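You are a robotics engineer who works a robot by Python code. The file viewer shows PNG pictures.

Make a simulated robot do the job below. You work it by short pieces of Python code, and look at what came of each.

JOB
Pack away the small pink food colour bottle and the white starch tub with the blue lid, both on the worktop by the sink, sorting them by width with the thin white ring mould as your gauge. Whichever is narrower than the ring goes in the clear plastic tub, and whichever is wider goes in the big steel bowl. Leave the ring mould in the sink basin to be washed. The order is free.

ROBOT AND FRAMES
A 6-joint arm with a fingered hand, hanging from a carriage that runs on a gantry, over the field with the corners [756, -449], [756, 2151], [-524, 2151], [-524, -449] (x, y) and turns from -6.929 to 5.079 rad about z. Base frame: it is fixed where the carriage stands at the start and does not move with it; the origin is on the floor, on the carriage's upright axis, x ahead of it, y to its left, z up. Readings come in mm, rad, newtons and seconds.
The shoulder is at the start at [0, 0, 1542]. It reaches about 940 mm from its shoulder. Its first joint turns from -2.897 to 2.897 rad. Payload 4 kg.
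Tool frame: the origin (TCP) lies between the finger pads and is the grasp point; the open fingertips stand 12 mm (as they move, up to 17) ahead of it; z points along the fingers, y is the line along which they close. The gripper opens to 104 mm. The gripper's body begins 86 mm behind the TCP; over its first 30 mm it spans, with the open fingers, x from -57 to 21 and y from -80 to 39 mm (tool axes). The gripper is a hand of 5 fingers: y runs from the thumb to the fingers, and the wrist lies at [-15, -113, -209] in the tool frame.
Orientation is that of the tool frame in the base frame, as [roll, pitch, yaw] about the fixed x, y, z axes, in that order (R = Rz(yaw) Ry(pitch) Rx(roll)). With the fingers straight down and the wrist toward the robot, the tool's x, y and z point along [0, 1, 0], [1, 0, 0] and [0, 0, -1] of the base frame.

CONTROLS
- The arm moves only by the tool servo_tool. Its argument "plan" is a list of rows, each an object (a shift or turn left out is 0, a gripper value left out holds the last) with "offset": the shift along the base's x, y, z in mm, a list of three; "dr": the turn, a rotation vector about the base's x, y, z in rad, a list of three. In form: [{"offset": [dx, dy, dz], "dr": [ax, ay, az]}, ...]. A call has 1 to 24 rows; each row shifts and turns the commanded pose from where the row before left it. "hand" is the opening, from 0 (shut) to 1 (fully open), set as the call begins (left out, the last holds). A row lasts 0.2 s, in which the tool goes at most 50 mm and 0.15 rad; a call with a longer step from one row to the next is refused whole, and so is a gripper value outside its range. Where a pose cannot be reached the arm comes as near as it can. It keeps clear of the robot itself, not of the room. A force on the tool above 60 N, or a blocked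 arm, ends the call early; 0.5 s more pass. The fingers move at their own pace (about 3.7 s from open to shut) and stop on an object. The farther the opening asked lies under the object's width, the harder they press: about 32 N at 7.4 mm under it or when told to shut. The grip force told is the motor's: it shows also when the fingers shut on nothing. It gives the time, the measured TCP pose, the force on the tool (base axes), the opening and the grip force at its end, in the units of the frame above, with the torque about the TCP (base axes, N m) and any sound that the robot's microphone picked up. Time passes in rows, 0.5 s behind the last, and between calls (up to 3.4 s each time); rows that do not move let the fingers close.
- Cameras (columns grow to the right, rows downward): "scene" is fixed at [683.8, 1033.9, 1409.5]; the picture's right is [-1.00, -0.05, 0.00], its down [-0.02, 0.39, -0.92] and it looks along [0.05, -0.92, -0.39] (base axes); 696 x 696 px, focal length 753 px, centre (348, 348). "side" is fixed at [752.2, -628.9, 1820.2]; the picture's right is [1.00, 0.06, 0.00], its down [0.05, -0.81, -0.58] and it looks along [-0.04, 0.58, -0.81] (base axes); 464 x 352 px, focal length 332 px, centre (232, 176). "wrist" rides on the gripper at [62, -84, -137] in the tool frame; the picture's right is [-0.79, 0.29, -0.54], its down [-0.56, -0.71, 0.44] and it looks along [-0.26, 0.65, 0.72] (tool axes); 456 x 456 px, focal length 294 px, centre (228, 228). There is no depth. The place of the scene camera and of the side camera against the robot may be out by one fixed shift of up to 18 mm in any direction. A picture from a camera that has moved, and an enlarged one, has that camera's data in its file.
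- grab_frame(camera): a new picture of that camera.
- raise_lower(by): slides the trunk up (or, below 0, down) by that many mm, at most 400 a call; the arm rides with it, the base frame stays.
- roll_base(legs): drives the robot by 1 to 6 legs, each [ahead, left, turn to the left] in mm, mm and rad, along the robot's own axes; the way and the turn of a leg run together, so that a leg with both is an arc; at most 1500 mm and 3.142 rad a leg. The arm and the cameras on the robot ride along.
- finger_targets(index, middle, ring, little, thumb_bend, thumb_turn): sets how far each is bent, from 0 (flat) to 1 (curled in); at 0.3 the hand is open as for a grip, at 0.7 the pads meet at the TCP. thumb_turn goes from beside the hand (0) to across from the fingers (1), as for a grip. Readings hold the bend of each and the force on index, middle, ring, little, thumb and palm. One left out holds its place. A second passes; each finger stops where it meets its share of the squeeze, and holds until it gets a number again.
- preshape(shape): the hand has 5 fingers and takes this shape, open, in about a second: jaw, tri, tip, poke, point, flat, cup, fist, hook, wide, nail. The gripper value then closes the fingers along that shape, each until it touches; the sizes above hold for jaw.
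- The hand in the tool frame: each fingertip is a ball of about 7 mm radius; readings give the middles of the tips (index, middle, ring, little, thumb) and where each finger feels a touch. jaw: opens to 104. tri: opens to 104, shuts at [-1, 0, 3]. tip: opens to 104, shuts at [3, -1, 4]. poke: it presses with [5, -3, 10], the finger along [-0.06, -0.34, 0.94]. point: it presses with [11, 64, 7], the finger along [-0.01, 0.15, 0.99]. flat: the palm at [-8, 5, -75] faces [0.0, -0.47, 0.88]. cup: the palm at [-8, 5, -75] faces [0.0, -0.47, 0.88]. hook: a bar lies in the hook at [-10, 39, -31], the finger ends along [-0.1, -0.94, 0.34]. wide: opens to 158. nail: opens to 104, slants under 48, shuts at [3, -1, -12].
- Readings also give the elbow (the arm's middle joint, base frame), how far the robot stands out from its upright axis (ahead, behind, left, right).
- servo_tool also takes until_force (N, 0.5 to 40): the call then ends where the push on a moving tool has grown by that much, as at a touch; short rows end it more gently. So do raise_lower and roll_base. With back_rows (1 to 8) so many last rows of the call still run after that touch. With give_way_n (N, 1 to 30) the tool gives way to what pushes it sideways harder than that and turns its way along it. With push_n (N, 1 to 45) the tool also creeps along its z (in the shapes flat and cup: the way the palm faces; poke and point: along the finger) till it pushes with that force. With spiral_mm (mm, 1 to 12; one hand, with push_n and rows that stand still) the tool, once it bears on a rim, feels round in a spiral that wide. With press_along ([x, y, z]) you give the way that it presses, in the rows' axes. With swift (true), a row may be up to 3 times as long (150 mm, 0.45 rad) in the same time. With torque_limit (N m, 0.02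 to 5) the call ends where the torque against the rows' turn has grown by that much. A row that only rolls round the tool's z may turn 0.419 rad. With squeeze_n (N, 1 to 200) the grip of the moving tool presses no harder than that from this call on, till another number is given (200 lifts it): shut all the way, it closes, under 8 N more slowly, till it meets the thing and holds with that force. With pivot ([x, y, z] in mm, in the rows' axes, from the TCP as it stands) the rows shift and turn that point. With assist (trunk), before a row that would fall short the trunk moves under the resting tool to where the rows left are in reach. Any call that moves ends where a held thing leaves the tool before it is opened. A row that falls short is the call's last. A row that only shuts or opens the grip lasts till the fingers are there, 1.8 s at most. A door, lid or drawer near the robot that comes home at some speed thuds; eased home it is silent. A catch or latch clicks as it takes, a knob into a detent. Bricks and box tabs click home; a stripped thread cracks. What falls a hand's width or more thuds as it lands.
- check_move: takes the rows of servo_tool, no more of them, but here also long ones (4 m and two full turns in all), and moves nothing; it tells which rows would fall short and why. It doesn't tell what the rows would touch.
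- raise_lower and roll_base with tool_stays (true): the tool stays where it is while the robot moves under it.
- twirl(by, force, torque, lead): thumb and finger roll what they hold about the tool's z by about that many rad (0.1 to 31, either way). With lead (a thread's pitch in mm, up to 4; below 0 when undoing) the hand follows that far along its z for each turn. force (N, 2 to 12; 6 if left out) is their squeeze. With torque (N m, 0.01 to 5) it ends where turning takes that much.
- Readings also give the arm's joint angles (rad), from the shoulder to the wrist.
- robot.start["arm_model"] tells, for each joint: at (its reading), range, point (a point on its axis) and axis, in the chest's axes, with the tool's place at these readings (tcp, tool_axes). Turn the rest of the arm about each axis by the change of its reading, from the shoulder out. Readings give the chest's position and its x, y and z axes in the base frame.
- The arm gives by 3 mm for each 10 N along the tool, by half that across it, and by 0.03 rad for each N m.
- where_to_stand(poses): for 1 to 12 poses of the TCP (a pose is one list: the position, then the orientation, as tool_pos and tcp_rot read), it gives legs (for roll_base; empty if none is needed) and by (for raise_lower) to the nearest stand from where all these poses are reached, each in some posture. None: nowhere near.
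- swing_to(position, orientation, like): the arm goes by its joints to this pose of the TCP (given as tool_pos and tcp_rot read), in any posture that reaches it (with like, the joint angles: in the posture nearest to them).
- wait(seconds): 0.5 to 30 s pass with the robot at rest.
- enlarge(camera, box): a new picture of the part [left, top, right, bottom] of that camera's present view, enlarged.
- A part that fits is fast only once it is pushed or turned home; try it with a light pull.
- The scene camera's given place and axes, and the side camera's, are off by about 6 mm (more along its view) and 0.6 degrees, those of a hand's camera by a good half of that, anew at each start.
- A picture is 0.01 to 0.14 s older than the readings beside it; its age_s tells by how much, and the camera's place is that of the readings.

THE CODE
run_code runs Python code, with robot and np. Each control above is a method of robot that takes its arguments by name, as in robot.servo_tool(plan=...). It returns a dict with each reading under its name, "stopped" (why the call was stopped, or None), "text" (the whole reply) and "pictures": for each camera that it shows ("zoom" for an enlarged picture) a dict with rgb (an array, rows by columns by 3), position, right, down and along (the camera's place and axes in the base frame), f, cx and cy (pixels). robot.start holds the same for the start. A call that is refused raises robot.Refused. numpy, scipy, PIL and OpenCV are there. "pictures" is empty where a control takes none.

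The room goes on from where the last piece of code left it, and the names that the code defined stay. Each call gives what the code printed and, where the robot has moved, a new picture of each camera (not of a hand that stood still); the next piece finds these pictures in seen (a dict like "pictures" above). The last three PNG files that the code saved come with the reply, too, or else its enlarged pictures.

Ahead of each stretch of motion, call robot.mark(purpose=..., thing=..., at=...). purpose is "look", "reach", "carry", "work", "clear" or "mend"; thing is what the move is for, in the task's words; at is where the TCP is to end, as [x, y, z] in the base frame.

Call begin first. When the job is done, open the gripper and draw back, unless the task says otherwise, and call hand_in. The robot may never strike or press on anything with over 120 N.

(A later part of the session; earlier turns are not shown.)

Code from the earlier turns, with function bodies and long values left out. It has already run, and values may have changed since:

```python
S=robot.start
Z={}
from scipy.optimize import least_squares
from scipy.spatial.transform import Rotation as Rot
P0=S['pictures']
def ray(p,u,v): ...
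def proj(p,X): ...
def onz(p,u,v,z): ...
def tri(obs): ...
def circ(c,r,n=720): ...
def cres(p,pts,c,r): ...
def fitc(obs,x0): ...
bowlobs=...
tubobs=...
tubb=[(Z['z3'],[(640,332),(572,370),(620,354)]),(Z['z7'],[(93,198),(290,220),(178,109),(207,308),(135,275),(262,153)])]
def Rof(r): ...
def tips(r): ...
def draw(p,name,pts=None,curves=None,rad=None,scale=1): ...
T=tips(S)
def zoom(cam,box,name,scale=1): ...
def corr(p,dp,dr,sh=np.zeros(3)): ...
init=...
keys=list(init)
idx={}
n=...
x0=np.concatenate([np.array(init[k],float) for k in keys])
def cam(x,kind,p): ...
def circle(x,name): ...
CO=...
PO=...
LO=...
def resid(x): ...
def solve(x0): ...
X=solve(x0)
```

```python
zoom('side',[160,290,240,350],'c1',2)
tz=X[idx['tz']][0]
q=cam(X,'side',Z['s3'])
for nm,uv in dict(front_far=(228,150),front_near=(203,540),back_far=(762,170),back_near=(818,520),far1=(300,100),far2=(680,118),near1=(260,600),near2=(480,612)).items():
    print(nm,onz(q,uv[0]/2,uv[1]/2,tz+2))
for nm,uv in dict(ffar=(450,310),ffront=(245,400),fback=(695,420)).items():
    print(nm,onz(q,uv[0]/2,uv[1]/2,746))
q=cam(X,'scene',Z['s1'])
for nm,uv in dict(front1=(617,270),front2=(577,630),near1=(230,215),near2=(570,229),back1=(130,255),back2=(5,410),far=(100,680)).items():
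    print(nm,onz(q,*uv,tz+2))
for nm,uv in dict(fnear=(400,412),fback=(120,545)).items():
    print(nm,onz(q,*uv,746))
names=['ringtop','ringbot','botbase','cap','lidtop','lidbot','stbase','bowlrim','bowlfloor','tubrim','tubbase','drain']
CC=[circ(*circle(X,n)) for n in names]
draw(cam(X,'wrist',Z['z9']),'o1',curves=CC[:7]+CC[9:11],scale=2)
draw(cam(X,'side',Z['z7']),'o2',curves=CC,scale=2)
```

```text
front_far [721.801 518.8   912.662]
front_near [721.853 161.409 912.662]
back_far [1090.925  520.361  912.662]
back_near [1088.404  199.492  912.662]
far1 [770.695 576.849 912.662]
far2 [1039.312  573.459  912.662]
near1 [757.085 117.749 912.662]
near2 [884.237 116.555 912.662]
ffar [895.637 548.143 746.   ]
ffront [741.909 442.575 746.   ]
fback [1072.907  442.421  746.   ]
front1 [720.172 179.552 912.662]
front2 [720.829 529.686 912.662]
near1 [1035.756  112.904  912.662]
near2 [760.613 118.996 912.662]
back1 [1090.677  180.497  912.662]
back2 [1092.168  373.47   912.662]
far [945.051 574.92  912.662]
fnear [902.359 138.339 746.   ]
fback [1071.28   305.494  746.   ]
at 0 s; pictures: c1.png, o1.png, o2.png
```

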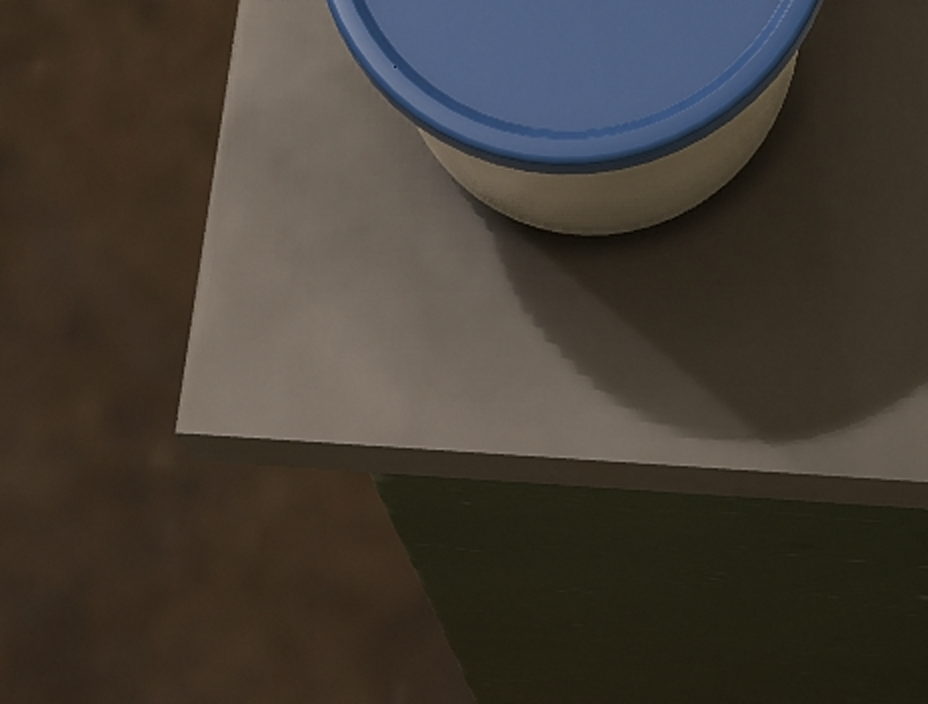

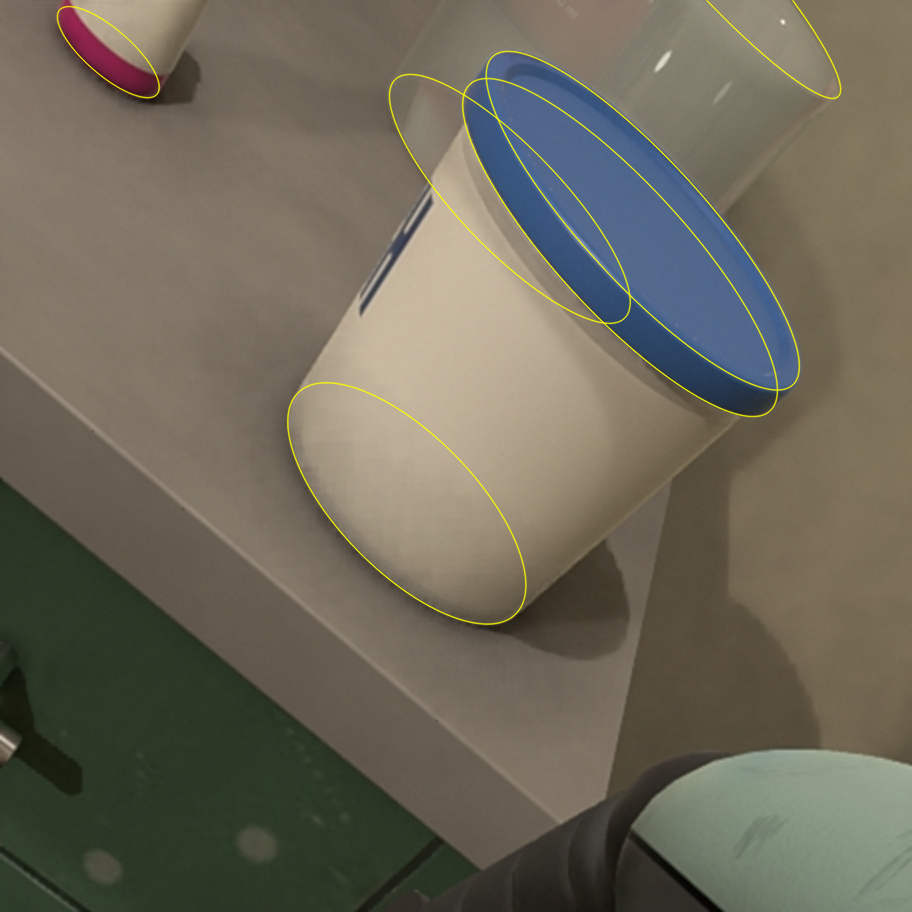

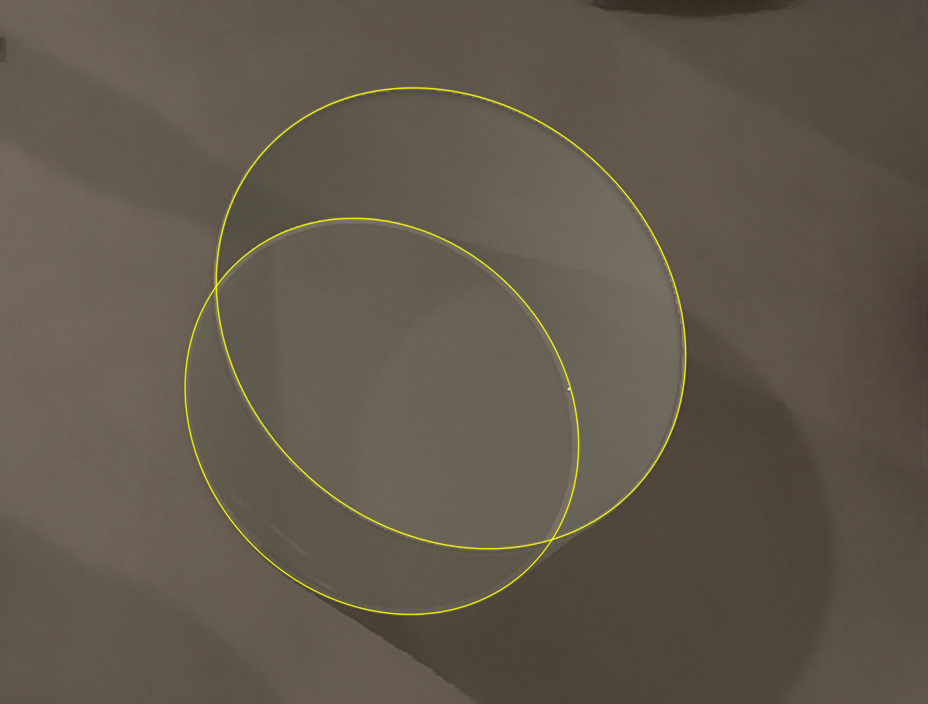

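```python
AM=S['arm_model']; Q0=np.array(AM['at']); RNG=np.array(AM['range'])
PT=np.array(AM['point']);AX=np.array(AM['axis'])
def fk(q,allp=False):
    R=np.eye(3);t=np.zeros(3);ps=[]
    for i in range(7):
        ps.append(R@PT[i]+t)
        if i==2: continue
        Ri=Rot.from_rotvec(AX[i]/np.linalg.norm(AX[i])*(q[i]-Q0[i])).as_matrix()
        t=t+R@(PT[i]-Ri@PT[i]);R=R@Ri
    p=R@np.array(AM['tcp'])+t; Rt=R@np.array(AM['tool_axes']).T
    return (p,Rt,np.array(ps)) if allp else (p,Rt)
J=[0,1,3,4,5,6]
def Rz(a): return Rot.from_euler('z',a).as_matrix()
RD=np.array([[0,1,0],[1,0,0],[0,0,-1.]]).T
def ik(p,R,chest,head,q0):
    pc=Rz(-head)@(np.array(p,float)-chest);Rc=Rz(-head)@R
    def f(v):
        q=np.zeros(7);q[J]=v;a,b=fk(q)
        return np.r_[a-pc,300*Rot.from_matrix(b@Rc.T).as_rotvec()]
    r=least_squares(f,np.clip(np.array(q0)[J],RNG[J,0]+1e-4,RNG[J,1]-1e-4),bounds=(RNG[J,0],RNG[J,1]))
    q=np.zeros(7);q[J]=r.x
    return q,np.linalg.norm(r.fun)
print(fk(np.zeros(7),True))
tg=dict(st=[677,-356,995],st_up=[677,-356,1160],bowl_up=[995,-42,1160],bowl=[995,-42,1000],bot=[773,-201,988],tub_up=[956,-340,1120],tub=[956,-340,990],ring=[754,-90,922],sink_up=[860,240,980],sink=[860,240,758])
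for ch in ([0,0,1541],[300,0,1541],[400,100,1541],[450,200,1541],[500,300,1541]):
    print(ch)
    for k,p in tg.items():
        q,e=ik(p,RD,np.array(ch,float),0,Q0); print('  ',k,q.round(2),round(e,1))
print(robot.where_to_stand(poses=[list(p)+[3.141,0,1.571] for p in tg.values()])['text'])
```

```text
(array([ -35.403,   15.007, -935.301]), array([[ 0.   ,  0.799, -0.602],
       [ 1.   ,  0.   ,  0.   ],
       [ 0.   , -0.602, -0.799]]), array([[   0.   ,    0.   ,  102.8  ],
       [   0.   ,    0.   ,    0.   ],
       [  -0.042,   -0.02 , -112.746],
       [  37.555,    0.019, -375.866],
       [  -0.033,   -0.022, -621.767],
       [  -0.062,   -0.033, -699.984],
       [  -0.084,   -0.021, -769.964]]))
[0, 0, 1541]
   st [ 0.61  1.    0.    0.2  -0.37 -0.54 -0.3 ] 48.6
   st_up [ 0.64  1.25  0.    0.16 -0.53 -0.78 -0.14] 1.8
   bowl_up [ 0.06  1.23  0.    0.22 -0.01 -0.57 -0.03] 172.9
   bowl [ 0.06  1.06  0.    0.22 -0.   -0.4  -0.03] 220.5
   bot [ 0.33  0.99  0.    0.21 -0.18 -0.49 -0.16] 65.0
   tub_up [ 0.39  1.19  0.    0.21 -0.16 -0.52 -0.19] 207.5
   tub [ 0.39  1.06  0.    0.21 -0.13 -0.39 -0.22] 248.0
   ring [ 0.17  0.89  0.    0.21 -0.08 -0.4  -0.09] 59.7
   sink_up [-0.3   1.01  0.    0.21  0.16 -0.44  0.17] 140.7
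   sink [-0.29  0.8   0.    0.21  0.13 -0.23  0.2 ] 256.3
[300, 0, 1541]
   st [ 1.12  0.39  0.    1.31 -1.28 -0.97  0.2 ] 0.0
   st_up [ 1.07  0.47  0.    1.58 -1.47 -1.01  0.58] 82.4
   bowl_up [ 0.14  0.71  0.    1.25 -0.34 -1.31  0.21] 0.0
   bowl [ 0.11  0.68  0.    0.82 -0.1  -0.85 -0.01] 0.0
   bot [ 0.68  0.22  0.    1.53 -0.87 -1.05  0.23] 0.0
   tub_up [ 0.65  1.01  0.    0.54 -0.63 -0.91 -0.02] 0.0
   tub [ 0.62  0.99  0.    0.2  -0.39 -0.55 -0.29] 30.4
   ring [ 0.38 -0.    0.    1.59 -0.39 -0.94  0.01] 0.0
   sink_up [-0.55  0.41  0.    1.2   0.59 -0.96 -0.04] 0.0
   sink [-0.49  0.61  0.    0.21  0.26 -0.2   0.35] 58.4
[400, 100, 1541]
   st [ 1.39  0.56  0.    1.   -1.38 -0.92 -0.01] 0.0
   st_up [ 1.37  1.14  0.    0.28 -1.47 -0.93  0.01] 89.0
   bowl_up [ 0.47  0.66  0.    1.46 -1.41 -1.29  1.02] 0.0
   bowl [ 0.38  0.42  0.    1.26 -0.45 -1.02  0.08] 0.0
   bot [ 1.07  0.26  0.    1.49 -1.3  -0.99  0.28] 0.0
   tub_up [ 0.89  1.    0.    0.56 -0.88 -0.92 -0.01] 0.0
   tub [ 0.86  0.99  0.    0.18 -0.55 -0.59 -0.4 ] 23.8
   ring [ 0.9  -0.06  0.    1.65 -0.92 -0.94  0.02] 0.0
   sink_up [-0.47  0.05  0.    1.72  0.63 -1.09 -0.19] 0.0
   sink [-0.4   0.25  0.    0.7   0.25 -0.33  0.24] 0.0
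[450, 200, 1541]
   st [ 1.48  1.01  0.    0.07 -0.96 -0.75 -0.7 ] 0.5
   st_up [ 1.5   1.15  0.    0.34 -1.47 -0.92 -0.07] 25.2
   bowl_up [ 0.69  0.66  0.    1.42 -1.47 -1.18  0.89] 14.6
   bowl [ 0.64  0.44  0.    1.23 -0.73 -1.    0.11] 0.0
   bot [ 1.27  0.44  0.    1.19 -1.35 -0.94  0.11] 0.0
   tub_up [ 1.03  1.21  0.    0.12 -0.74 -0.75 -0.34] 23.0
   tub [ 1.    1.01  0.    0.17 -0.58 -0.6  -0.5 ] 59.1
   ring [ 1.22  0.11  0.    1.45 -1.2  -0.92 -0.02] 0.0
   sink_up [-0.13 -0.17  0.    1.93  0.18 -1.12 -0.06] 0.0
   sink [-0.1   0.    0.    1.03  0.07 -0.39  0.06] 0.0
[500, 300, 1541]
   st [ 1.55  1.05  0.    0.09 -0.87 -0.75 -0.8 ] 62.9
   st_up [ 1.58  1.3   0.    0.03 -1.16 -0.87 -0.48] 30.5
   bowl_up [ 0.89  0.73  0.    1.26 -1.47 -1.08  0.69] 21.7
   bowl [ 0.87  0.53  0.    1.07 -0.91 -0.95  0.05] 0.0
   bot [ 1.41  0.7   0.    0.71 -1.21 -0.88 -0.25] 0.0
   tub_up [ 1.14  1.22  0.    0.12 -0.72 -0.73 -0.45] 69.3
   tub [ 1.12  1.03  0.    0.17 -0.58 -0.6  -0.6 ] 104.2
   ring [ 1.41  0.33  0.    1.12 -1.27 -0.9  -0.18] 0.0
   sink_up [ 0.48 -0.25  0.    2.01 -0.64 -1.09  0.19] 0.0
   sink [ 0.37 -0.1   0.    1.14 -0.24 -0.41 -0.2 ] 0.0
legs: None
by: None
at 0 s; pictures: scene, wrist, side
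```

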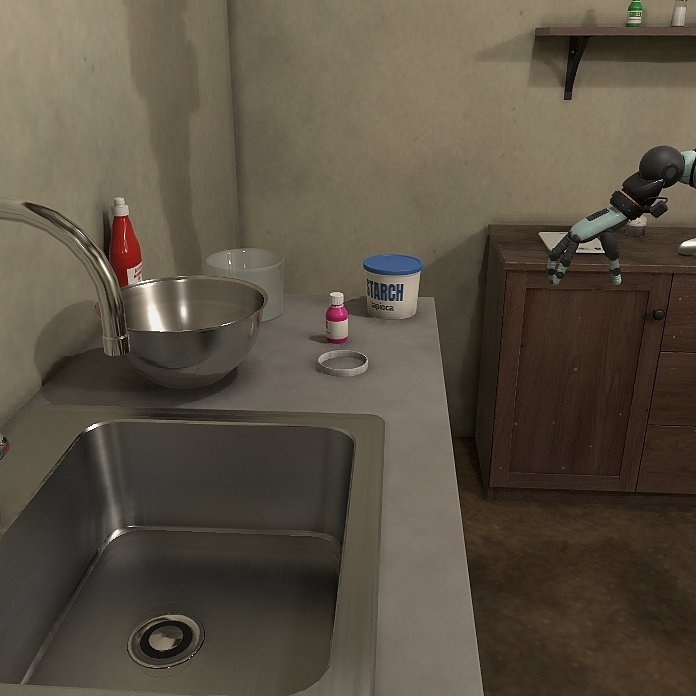

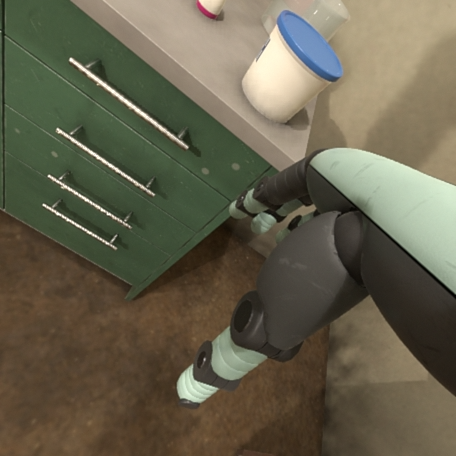

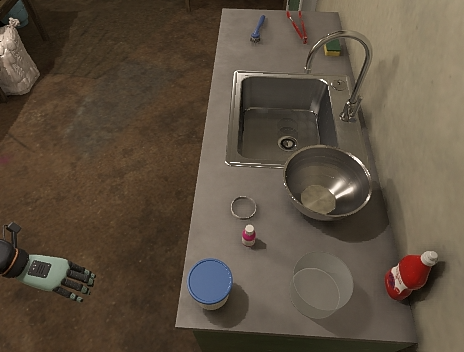

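```python
tg=dict(st=[677,-356,1005],st_up=[677,-356,1085],mid=[820,-215,1160],bowl_up=[995,-42,1160],bowl=[995,-42,1005],bot_up=[773,-201,1080],bot=[773,-201,992],tub_up=[956,-340,1125],tub=[956,-340,995],ring=[754,-90,925],sink_up=[860,240,990],sink=[860,240,760])
for ch in ([360,0,1541],[390,20,1541],[410,50,1541]):
    print(ch)
    for k,p in tg.items():
        yaw=np.arctan2(p[1]-ch[1],p[0]-ch[0])
        q,e=ik(p,Rz(yaw)@RD,np.array(ch,float),0,[-yaw,.3,0,1.3,0,-1,0]); print('  ',k,round(yaw,2),q.round(2),round(e,1))
from scipy.interpolate import CubicSpline
from scipy.spatial.transform import Slerp
last=S
def show(r):
    global last
    last=r
    print({k:r.get(k) for k in ('stopped','clock','tool_pos','tcp_rot','wrist_force','moment','gripper_width','grasp_force','shape','bend','finger forces','fingertips','joint angles','chest position','robot x, y, heading')})
    extra=[k for k in r if k not in S and k!='pictures']
    if extra: print({k:r[k] for k in extra})
    return r
def rounded(pts,rad):
    pts=[np.array(p,float) for p in pts]; out=[pts[0]]
    for i in range(1,len(pts)-1):
        a,b,c=pts[i-1],pts[i],pts[i+1]; rr=rad[i-1] if hasattr(rad,'__len__') else rad
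        la,lc=np.linalg.norm(a-b),np.linalg.norm(c-b)
        p=b+(a-b)/la*min(rr,la*(0.9 if i==1 else 0.5)); q=b+(c-b)/lc*min(rr,lc*(0.9 if i==len(pts)-2 else 0.5))
        for t in np.linspace(0,1,15): out.append((1-t)**2*p+2*t*(1-t)*b+t*t*q)
    out.append(pts[-1]); return np.array(out)
def path(vias,R1=None,speed=30,rad=50,turn=(0,1),nmin=3,p0=None,R0=None):
    p0=np.array(last['tool_pos'],float) if p0 is None else p0; R0=Rof(last) if R0 is None else R0
    C=rounded([p0]+list(vias),rad); s=np.r_[0,np.cumsum(np.linalg.norm(np.diff(C,axis=0),axis=1))]
    rv=np.zeros(3) if R1 is None else Rot.from_matrix(R1@R0.T).as_rotvec()
    n=min(24,max(nmin,int(np.ceil(s[-1]*1.35/speed))))
    while True:
        t=(np.arange(n)+.5)/n; w=np.sin(np.pi/2*np.clip(np.minimum(t,1-t)/0.3,0,1)); u=np.r_[0,np.cumsum(w)]/w.sum()
        Pp=np.stack([np.interp(u*s[-1],s,C[:,k]) for k in range(3)],1)
        a=np.clip((u-turn[0])/(turn[1]-turn[0]),0,1)
        d=np.diff(Pp,axis=0); da=np.diff(a)
        if (np.linalg.norm(d,axis=1).max()<=49 and da.max()*np.linalg.norm(rv)<=0.145) or n>=24: break
        n+=1
    rows=[{'offset':[float(x) for x in d[i]],'dr':[float(x) for x in rv*da[i]]} for i in range(n)]
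    return rows,Pp
rows,Pp=path([[300,-360,1075]],Rz(-0.8)@RD)
print(len(rows)); print(robot.check_move(plan=rows)['text'])
```

```text
[360, 0, 1541]
   st -0.84 [ 0.91  0.01  0.    1.83 -0.1  -1.19  0.04] 0.0
   st_up -0.84 [ 1.08  0.16  0.    1.97 -1.1  -1.41  0.91] 0.0
   mid -0.44 [ 0.45  0.24  0.    2.05  0.12 -1.64 -0.13] 0.0
   bowl_up -0.07 [ 0.16  0.56  0.    1.54 -0.48 -1.44  0.4 ] 0.0
   bowl -0.07 [ 0.1   0.45  0.    1.22 -0.04 -1.03  0.01] 0.0
   bot_up -0.45 [ 0.7   0.12  0.    2.01 -1.15 -1.41  0.94] 0.0
   bot -0.45 [ 0.52 -0.04  0.    1.84 -0.1  -1.15  0.04] 0.0
   tub_up -0.52 [ 0.55  0.64  0.    1.27 -0.07 -1.26  0.04] 0.0
   tub -0.52 [ 0.55  0.63  0.    0.89 -0.03 -0.87 -0.  ] 0.0
   ring -0.22 [ 0.3  -0.19  0.    1.78 -0.07 -0.95  0.  ] 0.0
   sink_up 0.45 [-0.4   0.21  0.    1.53 -0.06 -1.09  0.02] 0.0
   sink 0.45 [-0.41  0.56  0.    0.22 -0.02 -0.12 -0.03] 18.2
[390, 20, 1541]
   st -0.92 [ 0.98  0.    0.    1.84 -0.1  -1.19  0.05] 0.0
   st_up -0.92 [ 1.16  0.17  0.    1.97 -1.18 -1.41  0.98] 0.0
   mid -0.5 [ 0.52  0.2   0.    2.11  0.11 -1.66 -0.12] 0.0
   bowl_up -0.1 [ 0.04  0.5   0.    1.65  0.62 -1.5  -0.57] 1.1
   bowl -0.1 [ 0.14  0.36  0.    1.36 -0.05 -1.07  0.01] 0.0
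   bot_up -0.52 [ 0.81  0.14  0.    2.04 -1.47 -1.4   1.24] 0.5
   bot -0.52 [ 0.59 -0.09  0.    1.89 -0.11 -1.16  0.04] 0.0
   tub_up -0.57 [ 0.61  0.6   0.    1.35 -0.09 -1.3   0.05] 0.0
   tub -0.57 [ 0.6   0.57  0.    1.   -0.03 -0.92 -0.  ] 0.0
   ring -0.29 [ 0.37 -0.25  0.    1.84 -0.08 -0.94  0.  ] 0.0
   sink_up 0.44 [-0.39  0.12  0.    1.65 -0.07 -1.12  0.02] 0.0
   sink 0.44 [-0.4   0.43  0.    0.4  -0.03 -0.18 -0.03] 0.0
[410, 50, 1541]
   st -0.99 [ 1.05  0.03  0.    1.8  -0.1  -1.19  0.04] 0.0
   st_up -0.99 [ 1.2   0.16  0.    1.95 -0.91 -1.41  0.74] 0.0
   mid -0.57 [ 0.59  0.2   0.    2.11  0.11 -1.66 -0.12] 0.0
   bowl_up -0.16 [ 0.14  0.44  0.    1.74  0.32 -1.53 -0.31] 0.0
   bowl -0.16 [ 0.2   0.32  0.    1.42 -0.05 -1.1   0.01] 0.0
   bot_up -0.6 [ 0.89  0.14  0.    2.04 -1.47 -1.4   1.24] 0.7
   bot -0.6 [ 0.68 -0.09  0.    1.89 -0.11 -1.16  0.04] 0.0
   tub_up -0.62 [ 0.66  0.6   0.    1.35 -0.09 -1.3   0.05] 0.0
   tub -0.62 [ 0.65  0.57  0.    0.99 -0.03 -0.92 -0.  ] 0.0
   ring -0.39 [ 0.47 -0.27  0.    1.85 -0.08 -0.93  0.  ] 0.0
   sink_up 0.4 [-0.34  0.04  0.    1.75 -0.08 -1.14  0.03] 0.0
   sink 0.4 [-0.35  0.26  0.    0.69 -0.03 -0.31 -0.03] 0.0
7
every row is in reach
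fingertips at the last pose, as now bent (base frame): [[348.0, -393.0, 1071.0], [334.0, -409.0, 1070.0], [319.0, -423.0, 1074.0], [299.0, -437.0, 1092.0], [259.0, -317.0, 1073.0]]
at 0 s; pictures: scene, wrist, side
```

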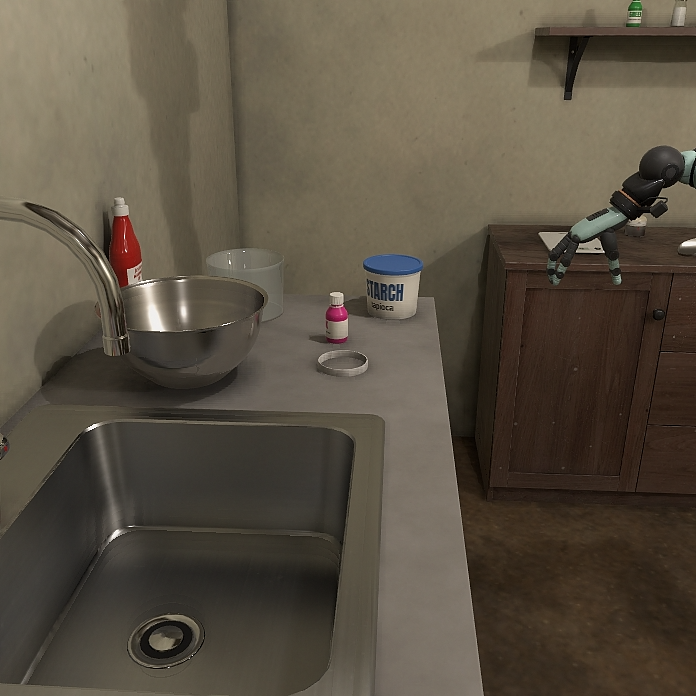

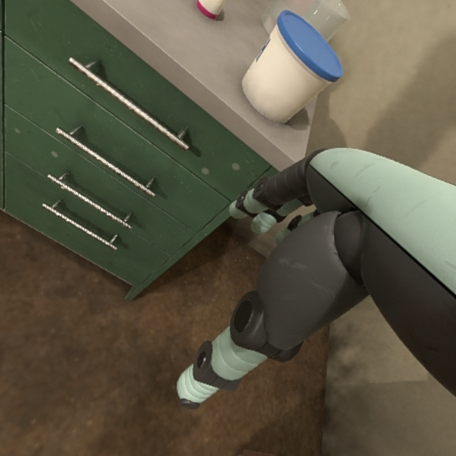

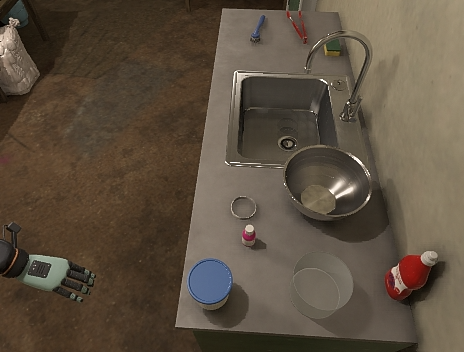

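```python
def radial(p,ch):
    d=np.array(p[:2])-np.array(ch[:2]); return np.arctan2(d[1],d[0])-np.arcsin(15/np.linalg.norm(d))
stand=np.array([345.,45.])
hover=np.array([680.,-353.,1065.])
rel=hover-np.r_[stand,0]; yaw=radial(hover,stand); print(rel,yaw)
robot.mark(purpose='reach',thing='white starch tub with the blue lid',at=[681,-353,1005])
show(robot.preshape(shape='wide'))
rows,_=path([rel],Rz(yaw)@RD)
rA=show(robot.servo_tool(plan=rows))
rB=show(robot.roll_base(legs=[[345,45,0]]))
```

```text
[ 335. -398. 1065.] -0.8999735629672203
{'stopped': None, 'clock': 0.9, 'tool_pos': [312.4, -365.5, 981.4], 'tcp_rot': [3.141, 0.0, 1.572], 'wrist_force': [1.2, -0.8, -0.1], 'moment': [0.04, -0.01, 0.01], 'gripper_width': 153.2, 'grasp_force': 0.0, 'shape': 'wide', 'bend': [0.12, 0.16, 0.12, 0.02, 0.0, 0.96], 'finger forces': [0.0, 0.1, 0.0, 0.0, 0.0, 0.1], 'fingertips': [[13.8, 84.2, -16.1], [-9.5, 83.3, -14.1], [-34.0, 84.4, -17.1], [-58.8, 73.5, -33.4], [0.5, -84.2, -13.8]], 'joint angles': [1.271, 0.34, 0.0, 1.339, -1.414, -0.949, 0.176], 'chest position': [0.4, 0.3, 1540.8], 'robot x, y, heading': [0.3, 1.8, 0.0]}
{'stopped': None, 'clock': 3.1, 'tool_pos': [336.1, -396.0, 1064.3], 'tcp_rot': [-3.141, 0.001, 0.671], 'wrist_force': [-0.2, 0.1, 0.3], 'moment': [0.01, -0.05, -0.01], 'gripper_width': 154.2, 'grasp_force': 0.0, 'shape': 'wide', 'bend': [0.12, 0.14, 0.1, 0.0, 0.0, 0.96], 'finger forces': [0.0, 0.0, 0.0, 0.1, 0.0, 0.0], 'fingertips': [[14.1, 84.7, -16.6], [-10.4, 85.8, -16.4], [-33.9, 86.0, -20.1], [-59.4, 77.5, -40.6], [0.5, -84.2, -13.8]], 'joint angles': [0.895, 0.154, 0.0, 1.838, 0.014, -1.346, -0.01], 'chest position': [0.6, 0.5, 1540.8], 'robot x, y, heading': [0.3, 1.8, 0.0]}
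{"joints allow a turn about the tool's z of": [0.0, 0.0]}
{'stopped': "stopped in leg 1: the robot was blocked (the scanner: something stands in the base's way); the commanded pose is now the measured one", 'clock': 8.3, 'tool_pos': [435.2, -386.5, 1064.8], 'tcp_rot': [-3.141, 0.001, 0.67], 'wrist_force': [-0.5, 0.0, 0.4], 'moment': [0.01, -0.01, -0.02], 'gripper_width': 154.2, 'grasp_force': 0.1, 'shape': 'wide', 'bend': [0.12, 0.14, 0.1, 0.0, 0.0, 0.96], 'finger forces': [0.0, 0.0, 0.0, 0.0, 0.0, 0.0], 'fingertips': [[14.1, 84.7, -16.6], [-10.4, 85.8, -16.4], [-33.9, 86.0, -20.1], [-59.4, 77.5, -40.6], [0.5, -84.2, -13.8]], 'joint angles': [0.901, 0.155, 0.0, 1.834, -0.003, -1.346, 0.002], 'chest position': [101.6, 13.5, 1541.3], 'robot x, y, heading': [100.6, 13.8, -0.001]}
{'stops so far': 1, 'stopped in leg 1': "the robot was blocked (the scanner: something stands in the base's way); the commanded pose is now the measured one"}
at 8 s; pictures: scene, wrist, side
```

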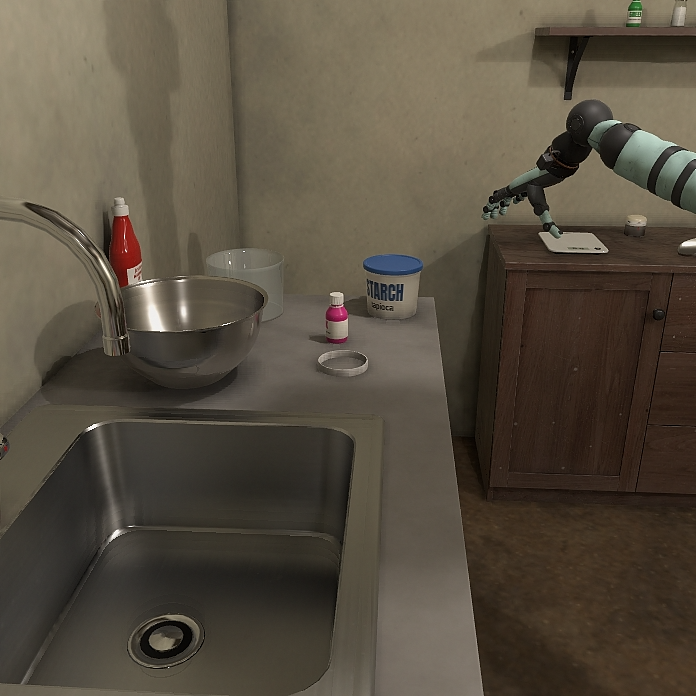

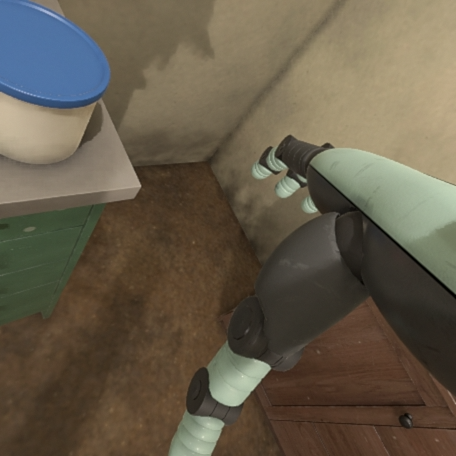

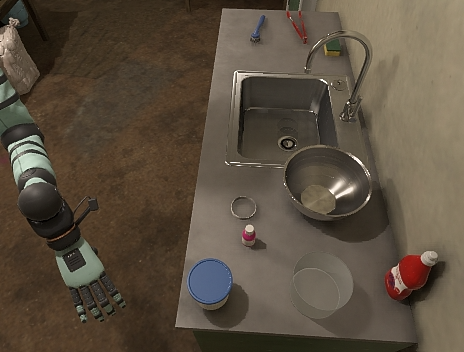

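```python
print(rA['text']);print(rB['text'])
PB=dict(seen)
def eul(R): return [float(a) for a in Rot.from_matrix(R).as_euler('xyz')]
for k,p in tg.items():
    for yw in (-0.9,0,0.9):
        r=robot.where_to_stand(poses=[list(p)+eul(Rz(yw)@RD)])
        print(k,yw,r['text'].replace('\n',' | '))
```

```text
clock: 3.1
tool_pos: [336.1, -396.0, 1064.3]
tcp_rot: [-3.141, 0.001, 0.671]
wrist_force: [-0.2, 0.1, 0.3]
moment: [0.01, -0.05, -0.01]
gripper_width: 154.2
grasp_force: 0.0
shape: wide
bend: [0.12, 0.14, 0.1, 0.0, 0.0, 0.96]
finger forces: [0.0, 0.0, 0.0, 0.1, 0.0, 0.0]
fingertips: [[14.1, 84.7, -16.6], [-10.4, 85.8, -16.4], [-33.9, 86.0, -20.1], [-59.4, 77.5, -40.6], [0.5, -84.2, -13.8]]
joint angles: [0.895, 0.154, 0.0, 1.838, 0.014, -1.346, -0.01]
elbow: [58.3, -75.5, 1177.2]
joints allow a turn about the tool's z of: [0.0, 0.0]
trunk travel left (down, up): [-572.0, 26.0]
robot x, y, heading: [0.3, 1.8, 0.0]
stands out: [410.0, 99.0, 100.0, 505.0]
chest position: [0.6, 0.5, 1540.8]
chest axes: [[1.0, 0.0, 0.0003], [0.0, 1.0, 0.0003], [-0.0003, -0.0003, 1.0]]
clock: 8.3
tool_pos: [435.2, -386.5, 1064.8]
tcp_rot: [-3.141, 0.001, 0.67]
wrist_force: [-0.5, 0.0, 0.4]
moment: [0.01, -0.01, -0.02]
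gripper_width: 154.2
grasp_force: 0.1
shape: wide
bend: [0.12, 0.14, 0.1, 0.0, 0.0, 0.96]
finger forces: [0.0, 0.0, 0.0, 0.0, 0.0, 0.0]
fingertips: [[14.1, 84.7, -16.6], [-10.4, 85.8, -16.4], [-33.9, 86.0, -20.1], [-59.4, 77.5, -40.6], [0.5, -84.2, -13.8]]
joint angles: [0.901, 0.155, 0.0, 1.834, -0.003, -1.346, 0.002]
elbow: [161.9, -62.5, 1177.2]
trunk travel left (down, up): [-572.0, 26.0]
robot x, y, heading: [100.6, 13.8, -0.001]
stands out: [410.0, 100.0, 100.0, 507.0]
chest position: [101.6, 13.5, 1541.3]
chest axes: [[1.0, 0.0, 0.0], [0.0, 1.0, 0.0], [0.0, 0.0, 1.0]]
stops so far: 1
stopped in leg 1: the robot was blocked (the scanner: something stands in the base's way); the commanded pose is now the measured one
st -0.9 legs: [[0.0, -150.0, 0.0]] | by: -100.0
st 0 legs: [[0.0, -150.0, 0.0]] | by: -100.0
st 0.9 legs: [[75.0, -450.0, 0.0]] | by: 0.0
st_up -0.9 legs: [[0.0, -150.0, 0.0]] | by: 0.0
st_up 0 legs: [[0.0, -225.0, 0.0]] | by: 0.0
st_up 0.9 legs: [[0.0, -450.0, 0.0]] | by: 0.0
mid -0.9 legs: [[225.0, 75.0, 0.0]] | by: 0.0
mid 0 legs: [[75.0, -225.0, 0.0]] | by: 0.0
mid 0.9 legs: [[375.1, -461.7, 0.0]] | by: 0.0
bowl_up -0.9 legs: [[375.0, 75.0, 0.0]] | by: 0.0
bowl_up 0 legs: [[300.0, 0.0, 0.0]] | by: 0.0
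bowl_up 0.9 legs: [[300.0, -300.0, 0.0]] | by: 0.0
bowl -0.9 legs: [[300.0, 75.0, 0.0]] | by: -100.0
bowl 0 legs: [[300.0, 0.0, 0.0]] | by: -100.0
bowl 0.9 legs: [[375.0, -150.0, 0.0]] | by: 0.0
bot_up -0.9 legs: [[225.0, 75.0, 0.0]] | by: 0.0
bot_up 0 legs: [[75.0, -225.0, 0.0]] | by: 0.0
bot_up 0.9 legs: [[150.1, -461.6, 0.0]] | by: 0.0
bot -0.9 legs: [[225.0, 75.0, 0.0]] | by: 0.0
bot 0 legs: [[225.0, 75.0, 0.0]] | by: 0.0
bot 0.9 legs: [[225.0, -300.0, 0.0]] | by: 0.0
tub_up -0.9 legs: [[300.0, -75.0, 0.0]] | by: 0.0
tub_up 0 legs: [[300.0, -150.0, 0.0]] | by: 0.0
tub_up 0.9 legs: None | by: None
tub -0.9 legs: [[300.0, -75.0, 0.0]] | by: -100.0
tub 0 legs: [[300.0, -150.0, 0.0]] | by: -100.0
tub 0.9 legs: [[375.0, -450.0, 0.0]] | by: 0.0
ring -0.9 legs: [[225.0, 75.0, 0.0]] | by: 0.0
ring 0 legs: [] | by: -300.0
ring 0.9 legs: [[225.0, -225.0, 0.0]] | by: 0.0
sink_up -0.9 legs: [[225.0, 225.0, 0.0]] | by: 0.0
sink_up 0 legs: [[225.0, 75.0, 0.0]] | by: 0.0
sink_up 0.9 legs: [[300.0, 0.0, 0.0]] | by: 0.0
sink -0.9 legs: [[300.0, 225.0, 0.0]] | by: -200.0
sink 0 legs: [[225.0, 75.0, 0.0]] | by: -300.0
sink 0.9 legs: [[225.0, 75.0, 0.0]] | by: -300.0
at 8 s; pictures: scene, wrist, side
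```

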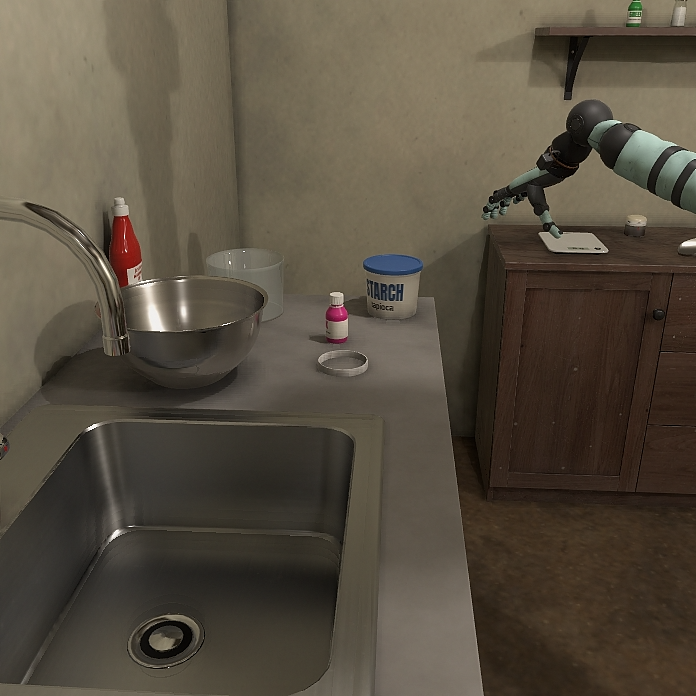

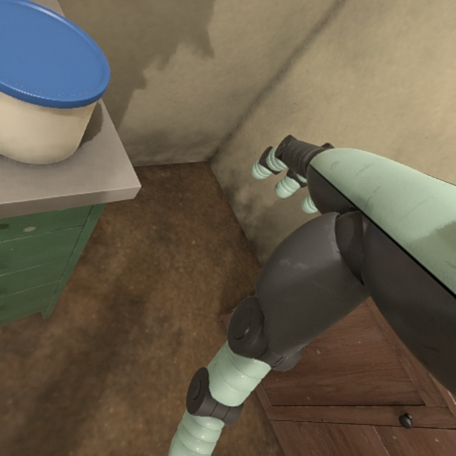

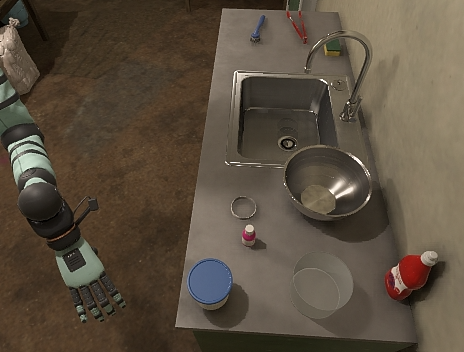

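```python
import time
t0=time.time()
b0=np.array(rB['robot x, y, heading'][:2]); found={}
rng=np.random.default_rng(0)
todo=[(a,d) for d in (700,780,860,940,1020) for a in np.radians([-60,-40,-20,0,20,35,50,70,90])]
for a,d in todo:
    if time.time()-t0>100: print('time',a,d);break
    p=[float(b0[0]+d*np.cos(a)),float(b0[1]+d*np.sin(a)),1150.]
    r=robot.where_to_stand(poses=[p+eul(Rz(a)@RD)])
    L=r.get('legs')
    s=None if L is None else tuple((b0+sum([np.array(l[:2]) for l in L],np.zeros(2))).round().astype(int).tolist())
    print(int(round(np.degrees(a))),d,s,L,r.get('by'))
    found[s]=found.get(s,0)+1
print(found,time.time()-t0)
```

```text
-60 700 (101, -136) [[0.0, -150.0, 0.0]] 0.0
-40 700 (101, -136) [[0.0, -150.0, 0.0]] 0.0
-20 700 (101, -136) [[0.0, -150.0, 0.0]] -100.0
0 700 (176, 164) [[75.0, 150.0, 0.0]] 0.0
20 700 (176, 164) [[75.0, 150.0, 0.0]] 0.0
35 700 (101, 89) [[0.0, 75.0, 0.0]] -100.0
50 700 (101, 89) [[0.0, 75.0, 0.0]] 0.0
70 700 (101, 89) [[0.0, 75.0, 0.0]] 0.0
90 700 (101, 89) [[0.0, 75.0, 0.0]] 0.0
-60 780 (101, -136) [[0.0, -150.0, 0.0]] -100.0
-40 780 (251, -211) [[150.0, -225.0, 0.0]] 0.0
-20 780 (326, 89) [[225.0, 75.0, 0.0]] 0.0
0 780 (326, 89) [[225.0, 75.0, 0.0]] 0.0
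20 780 (251, 164) [[150.0, 150.0, 0.0]] 0.0
35 780 (176, 164) [[75.0, 150.0, 0.0]] 0.0
50 780 (176, 164) [[75.0, 150.0, 0.0]] 0.0
70 780 (101, 164) [[0.0, 150.0, 0.0]] 0.0
90 780 (101, 164) [[0.0, 150.0, 0.0]] 0.0
-60 860 (176, -211) [[75.0, -225.0, 0.0]] 0.0
-40 860 (251, -211) [[150.0, -225.0, 0.0]] 0.0
-20 860 (401, 89) [[300.0, 75.0, 0.0]] 0.0
0 860 (326, 89) [[225.0, 75.0, 0.0]] 0.0
20 860 (326, 89) [[225.0, 75.0, 0.0]] 0.0
35 860 (326, 89) [[225.0, 75.0, 0.0]] 0.0
50 860 (251, 164) [[150.0, 150.0, 0.0]] 0.0
70 860 (176, 239) [[75.0, 225.0, 0.0]] 0.0
90 860 (101, 239) [[0.0, 225.0, 0.0]] 0.0
-60 940 (176, -286) [[75.0, -300.0, 0.0]] 0.0
-40 940 (326, -211) [[225.0, -225.0, 0.0]] 0.0
-20 940 (401, -61) [[300.0, -75.0, 0.0]] 0.0
0 940 (401, 14) [[300.0, 0.0, 0.0]] 0.0
20 940 (401, 89) [[300.0, 75.0, 0.0]] 0.0
35 940 (326, 239) [[225.0, 225.0, 0.0]] 0.0
50 940 (326, 239) [[225.0, 225.0, 0.0]] 0.0
70 940 (176, 314) [[75.0, 300.0, 0.0]] 0.0
90 940 (101, 314) [[0.0, 300.0, 0.0]] 0.0
-60 1020 (251, -361) [[150.0, -375.0, 0.0]] 0.0
-40 1020 (401, -211) [[300.0, -225.0, 0.0]] 0.0
-20 1020 (476, -61) [[375.0, -75.0, 0.0]] 0.0
0 1020 (476, 14) [[375.0, 0.0, 0.0]] 0.0
20 1020 (476, 89) [[375.0, 75.0, 0.0]] 0.0
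35 1020 (401, 239) [[300.0, 225.0, 0.0]] 0.0
50 1020 (326, 314) [[225.0, 300.0, 0.0]] 0.0
70 1020 (176, 389) [[75.0, 375.0, 0.0]] 0.0
90 1020 (101, 389) [[0.0, 375.0, 0.0]] 0.0
{(101, -136): 4, (176, 164): 4, (101, 89): 4, (251, -211): 2, (326, 89): 5, (251, 164): 2, (101, 164): 2, (176, -211): 1, (401, 89): 2, (176, 239): 1, (101, 239): 1, (176, -286): 1, (326, -211): 1, (401, -61): 1, (401, 14): 1, (326, 239): 2, (176, 314): 1, (101, 314): 1, (251, -361): 1, (401, -211): 1, (476, -61): 1, (476, 14): 1, (476, 89): 1, (401, 239): 1, (326, 314): 1, (176, 389): 1, (101, 389): 1} 16.99913001060486
at 8 s; pictures: scene, wrist, side
```

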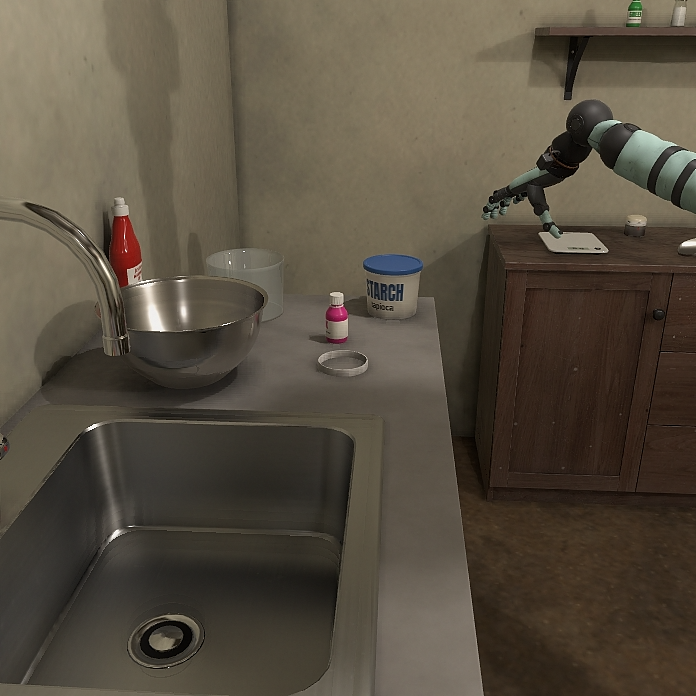

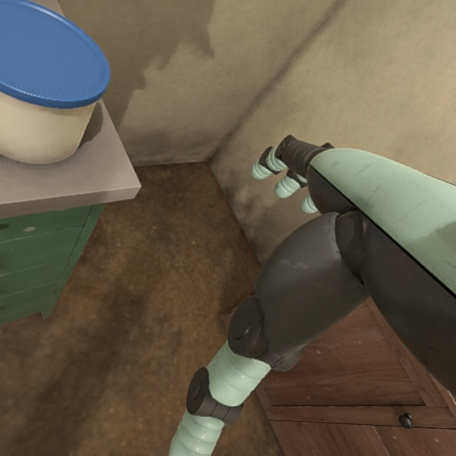

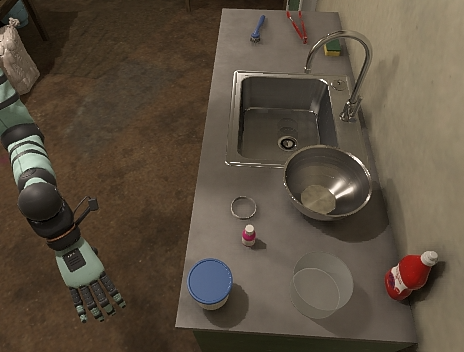

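```python
robot.mark(purpose='reach',thing='white starch tub with the blue lid',at=[681,-353,1005])
W=np.array([b0,[122,115],[215,165],[330,160]],float)
rC=show(robot.roll_base(legs=[[float(a),float(b),0] for a,b in np.diff(W,axis=0)]))
```

```text
{'stopped': None, 'clock': 11.3, 'tool_pos': [666.5, -238.0, 1064.0], 'tcp_rot': [-3.139, 0.001, 0.67], 'wrist_force': [-0.6, -1.0, -0.4], 'moment': [-0.01, -0.02, 0.01], 'gripper_width': 154.2, 'grasp_force': 0.1, 'shape': 'wide', 'bend': [0.12, 0.14, 0.1, 0.0, 0.0, 0.96], 'finger forces': [0.0, 0.0, 0.0, 0.0, 0.1, 0.1], 'fingertips': [[14.1, 84.7, -16.6], [-10.4, 85.8, -16.4], [-33.9, 86.0, -20.1], [-59.4, 77.5, -40.6], [0.5, -84.2, -13.8]], 'joint angles': [0.901, 0.155, 0.0, 1.834, -0.003, -1.346, 0.002], 'chest position': [331.1, 160.5, 1540.6], 'robot x, y, heading': [334.2, 155.2, 0.004]}
{'stops so far': 1}
at 11 s; pictures: scene, wrist, side
```

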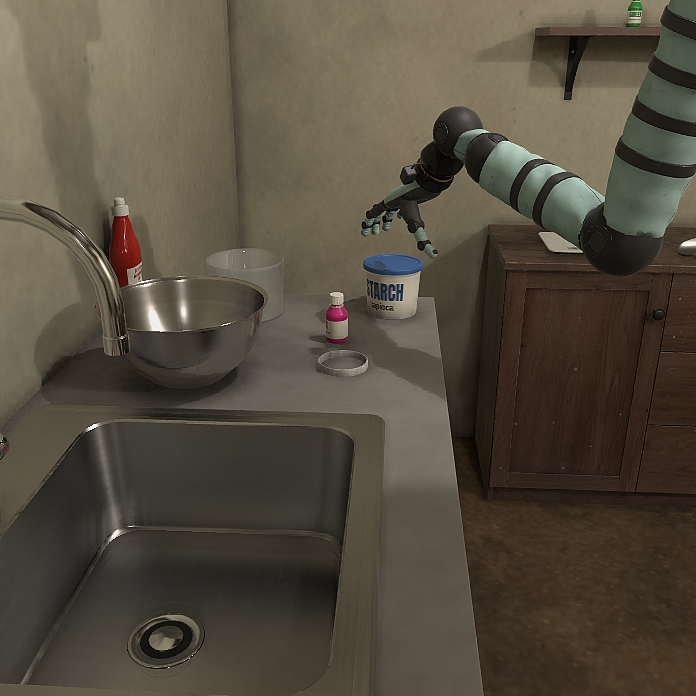

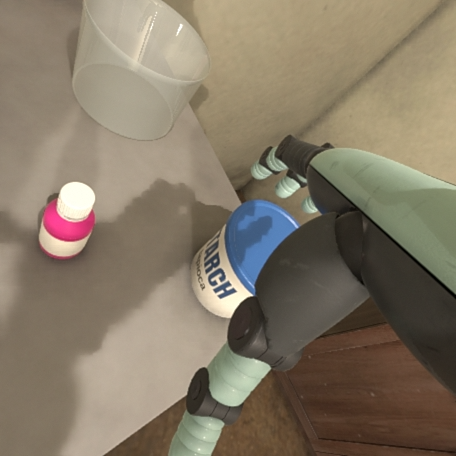

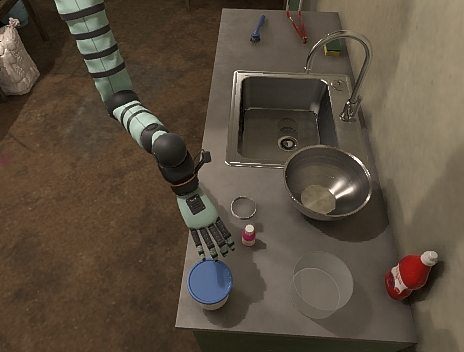

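```python
PC=dict(seen)
zoom('wrist',[175,185,315,325],'w1');zoom('wrist',[15,165,125,275],'w2');zoom('wrist',[60,0,220,160],'w3')
for n in('w1','w2','w3'): draw(cam(X,'wrist',Z[n]),n,curves=CC[:7]+CC[9:11],scale=2)
for r in (S,rA,rB,rC):
    p,R=fk(np.array(r['joint angles'])); print(p+r['chest position'],r['tool_pos'],eul(R),r['tcp_rot'])
for r,p in ((S,P0['wrist']),(rA,rA['pictures']['wrist']),(rB,PB['wrist']),(rC,PC['wrist']),(rC,Z['w1'])):
    print(Rof(r).T@(p['position']-r['tool_pos']),Rof(r).T@p['along'],Rof(r).T@p['right'])
```

```text
[ 312.208 -364.527  980.339] [312.4, -365.5, 981.4] [3.1410338823267723, -0.00014623452413387028, 1.570341004284757] [3.141, 0.0, 1.572]
[ 335.891 -396.45  1064.145] [336.1, -396.0, 1064.3] [3.1415165659481366, 0.0003118178818357631, 0.6710677006625752] [-3.141, 0.001, 0.671]
[ 436.089 -384.139 1063.475] [435.2, -386.5, 1064.8] [-3.1386824510432247, 3.3734962145093306e-05, 0.6710002498183023] [-3.141, 0.001, 0.67]
[ 665.589 -237.139 1062.775] [666.5, -238.0, 1064.0] [-3.1386824510432247, 3.3734962145093306e-05, 0.6710002498183023] [-3.139, 0.001, 0.67]
Traceback (most recent call last):
  File "code16", line 7, in <module>
    for r,p in ((S,P0['wrist']),(rA,rA['pictures']['wrist']),(rB,PB['wrist']),(rC,PC['wrist']),(rC,Z['w1'])):
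                                    ~~~~~~~~~~~~~~^^^^^^^^^
KeyError: 'wrist'
at 11 s; pictures: w1.png, w2.png, w3.png
```

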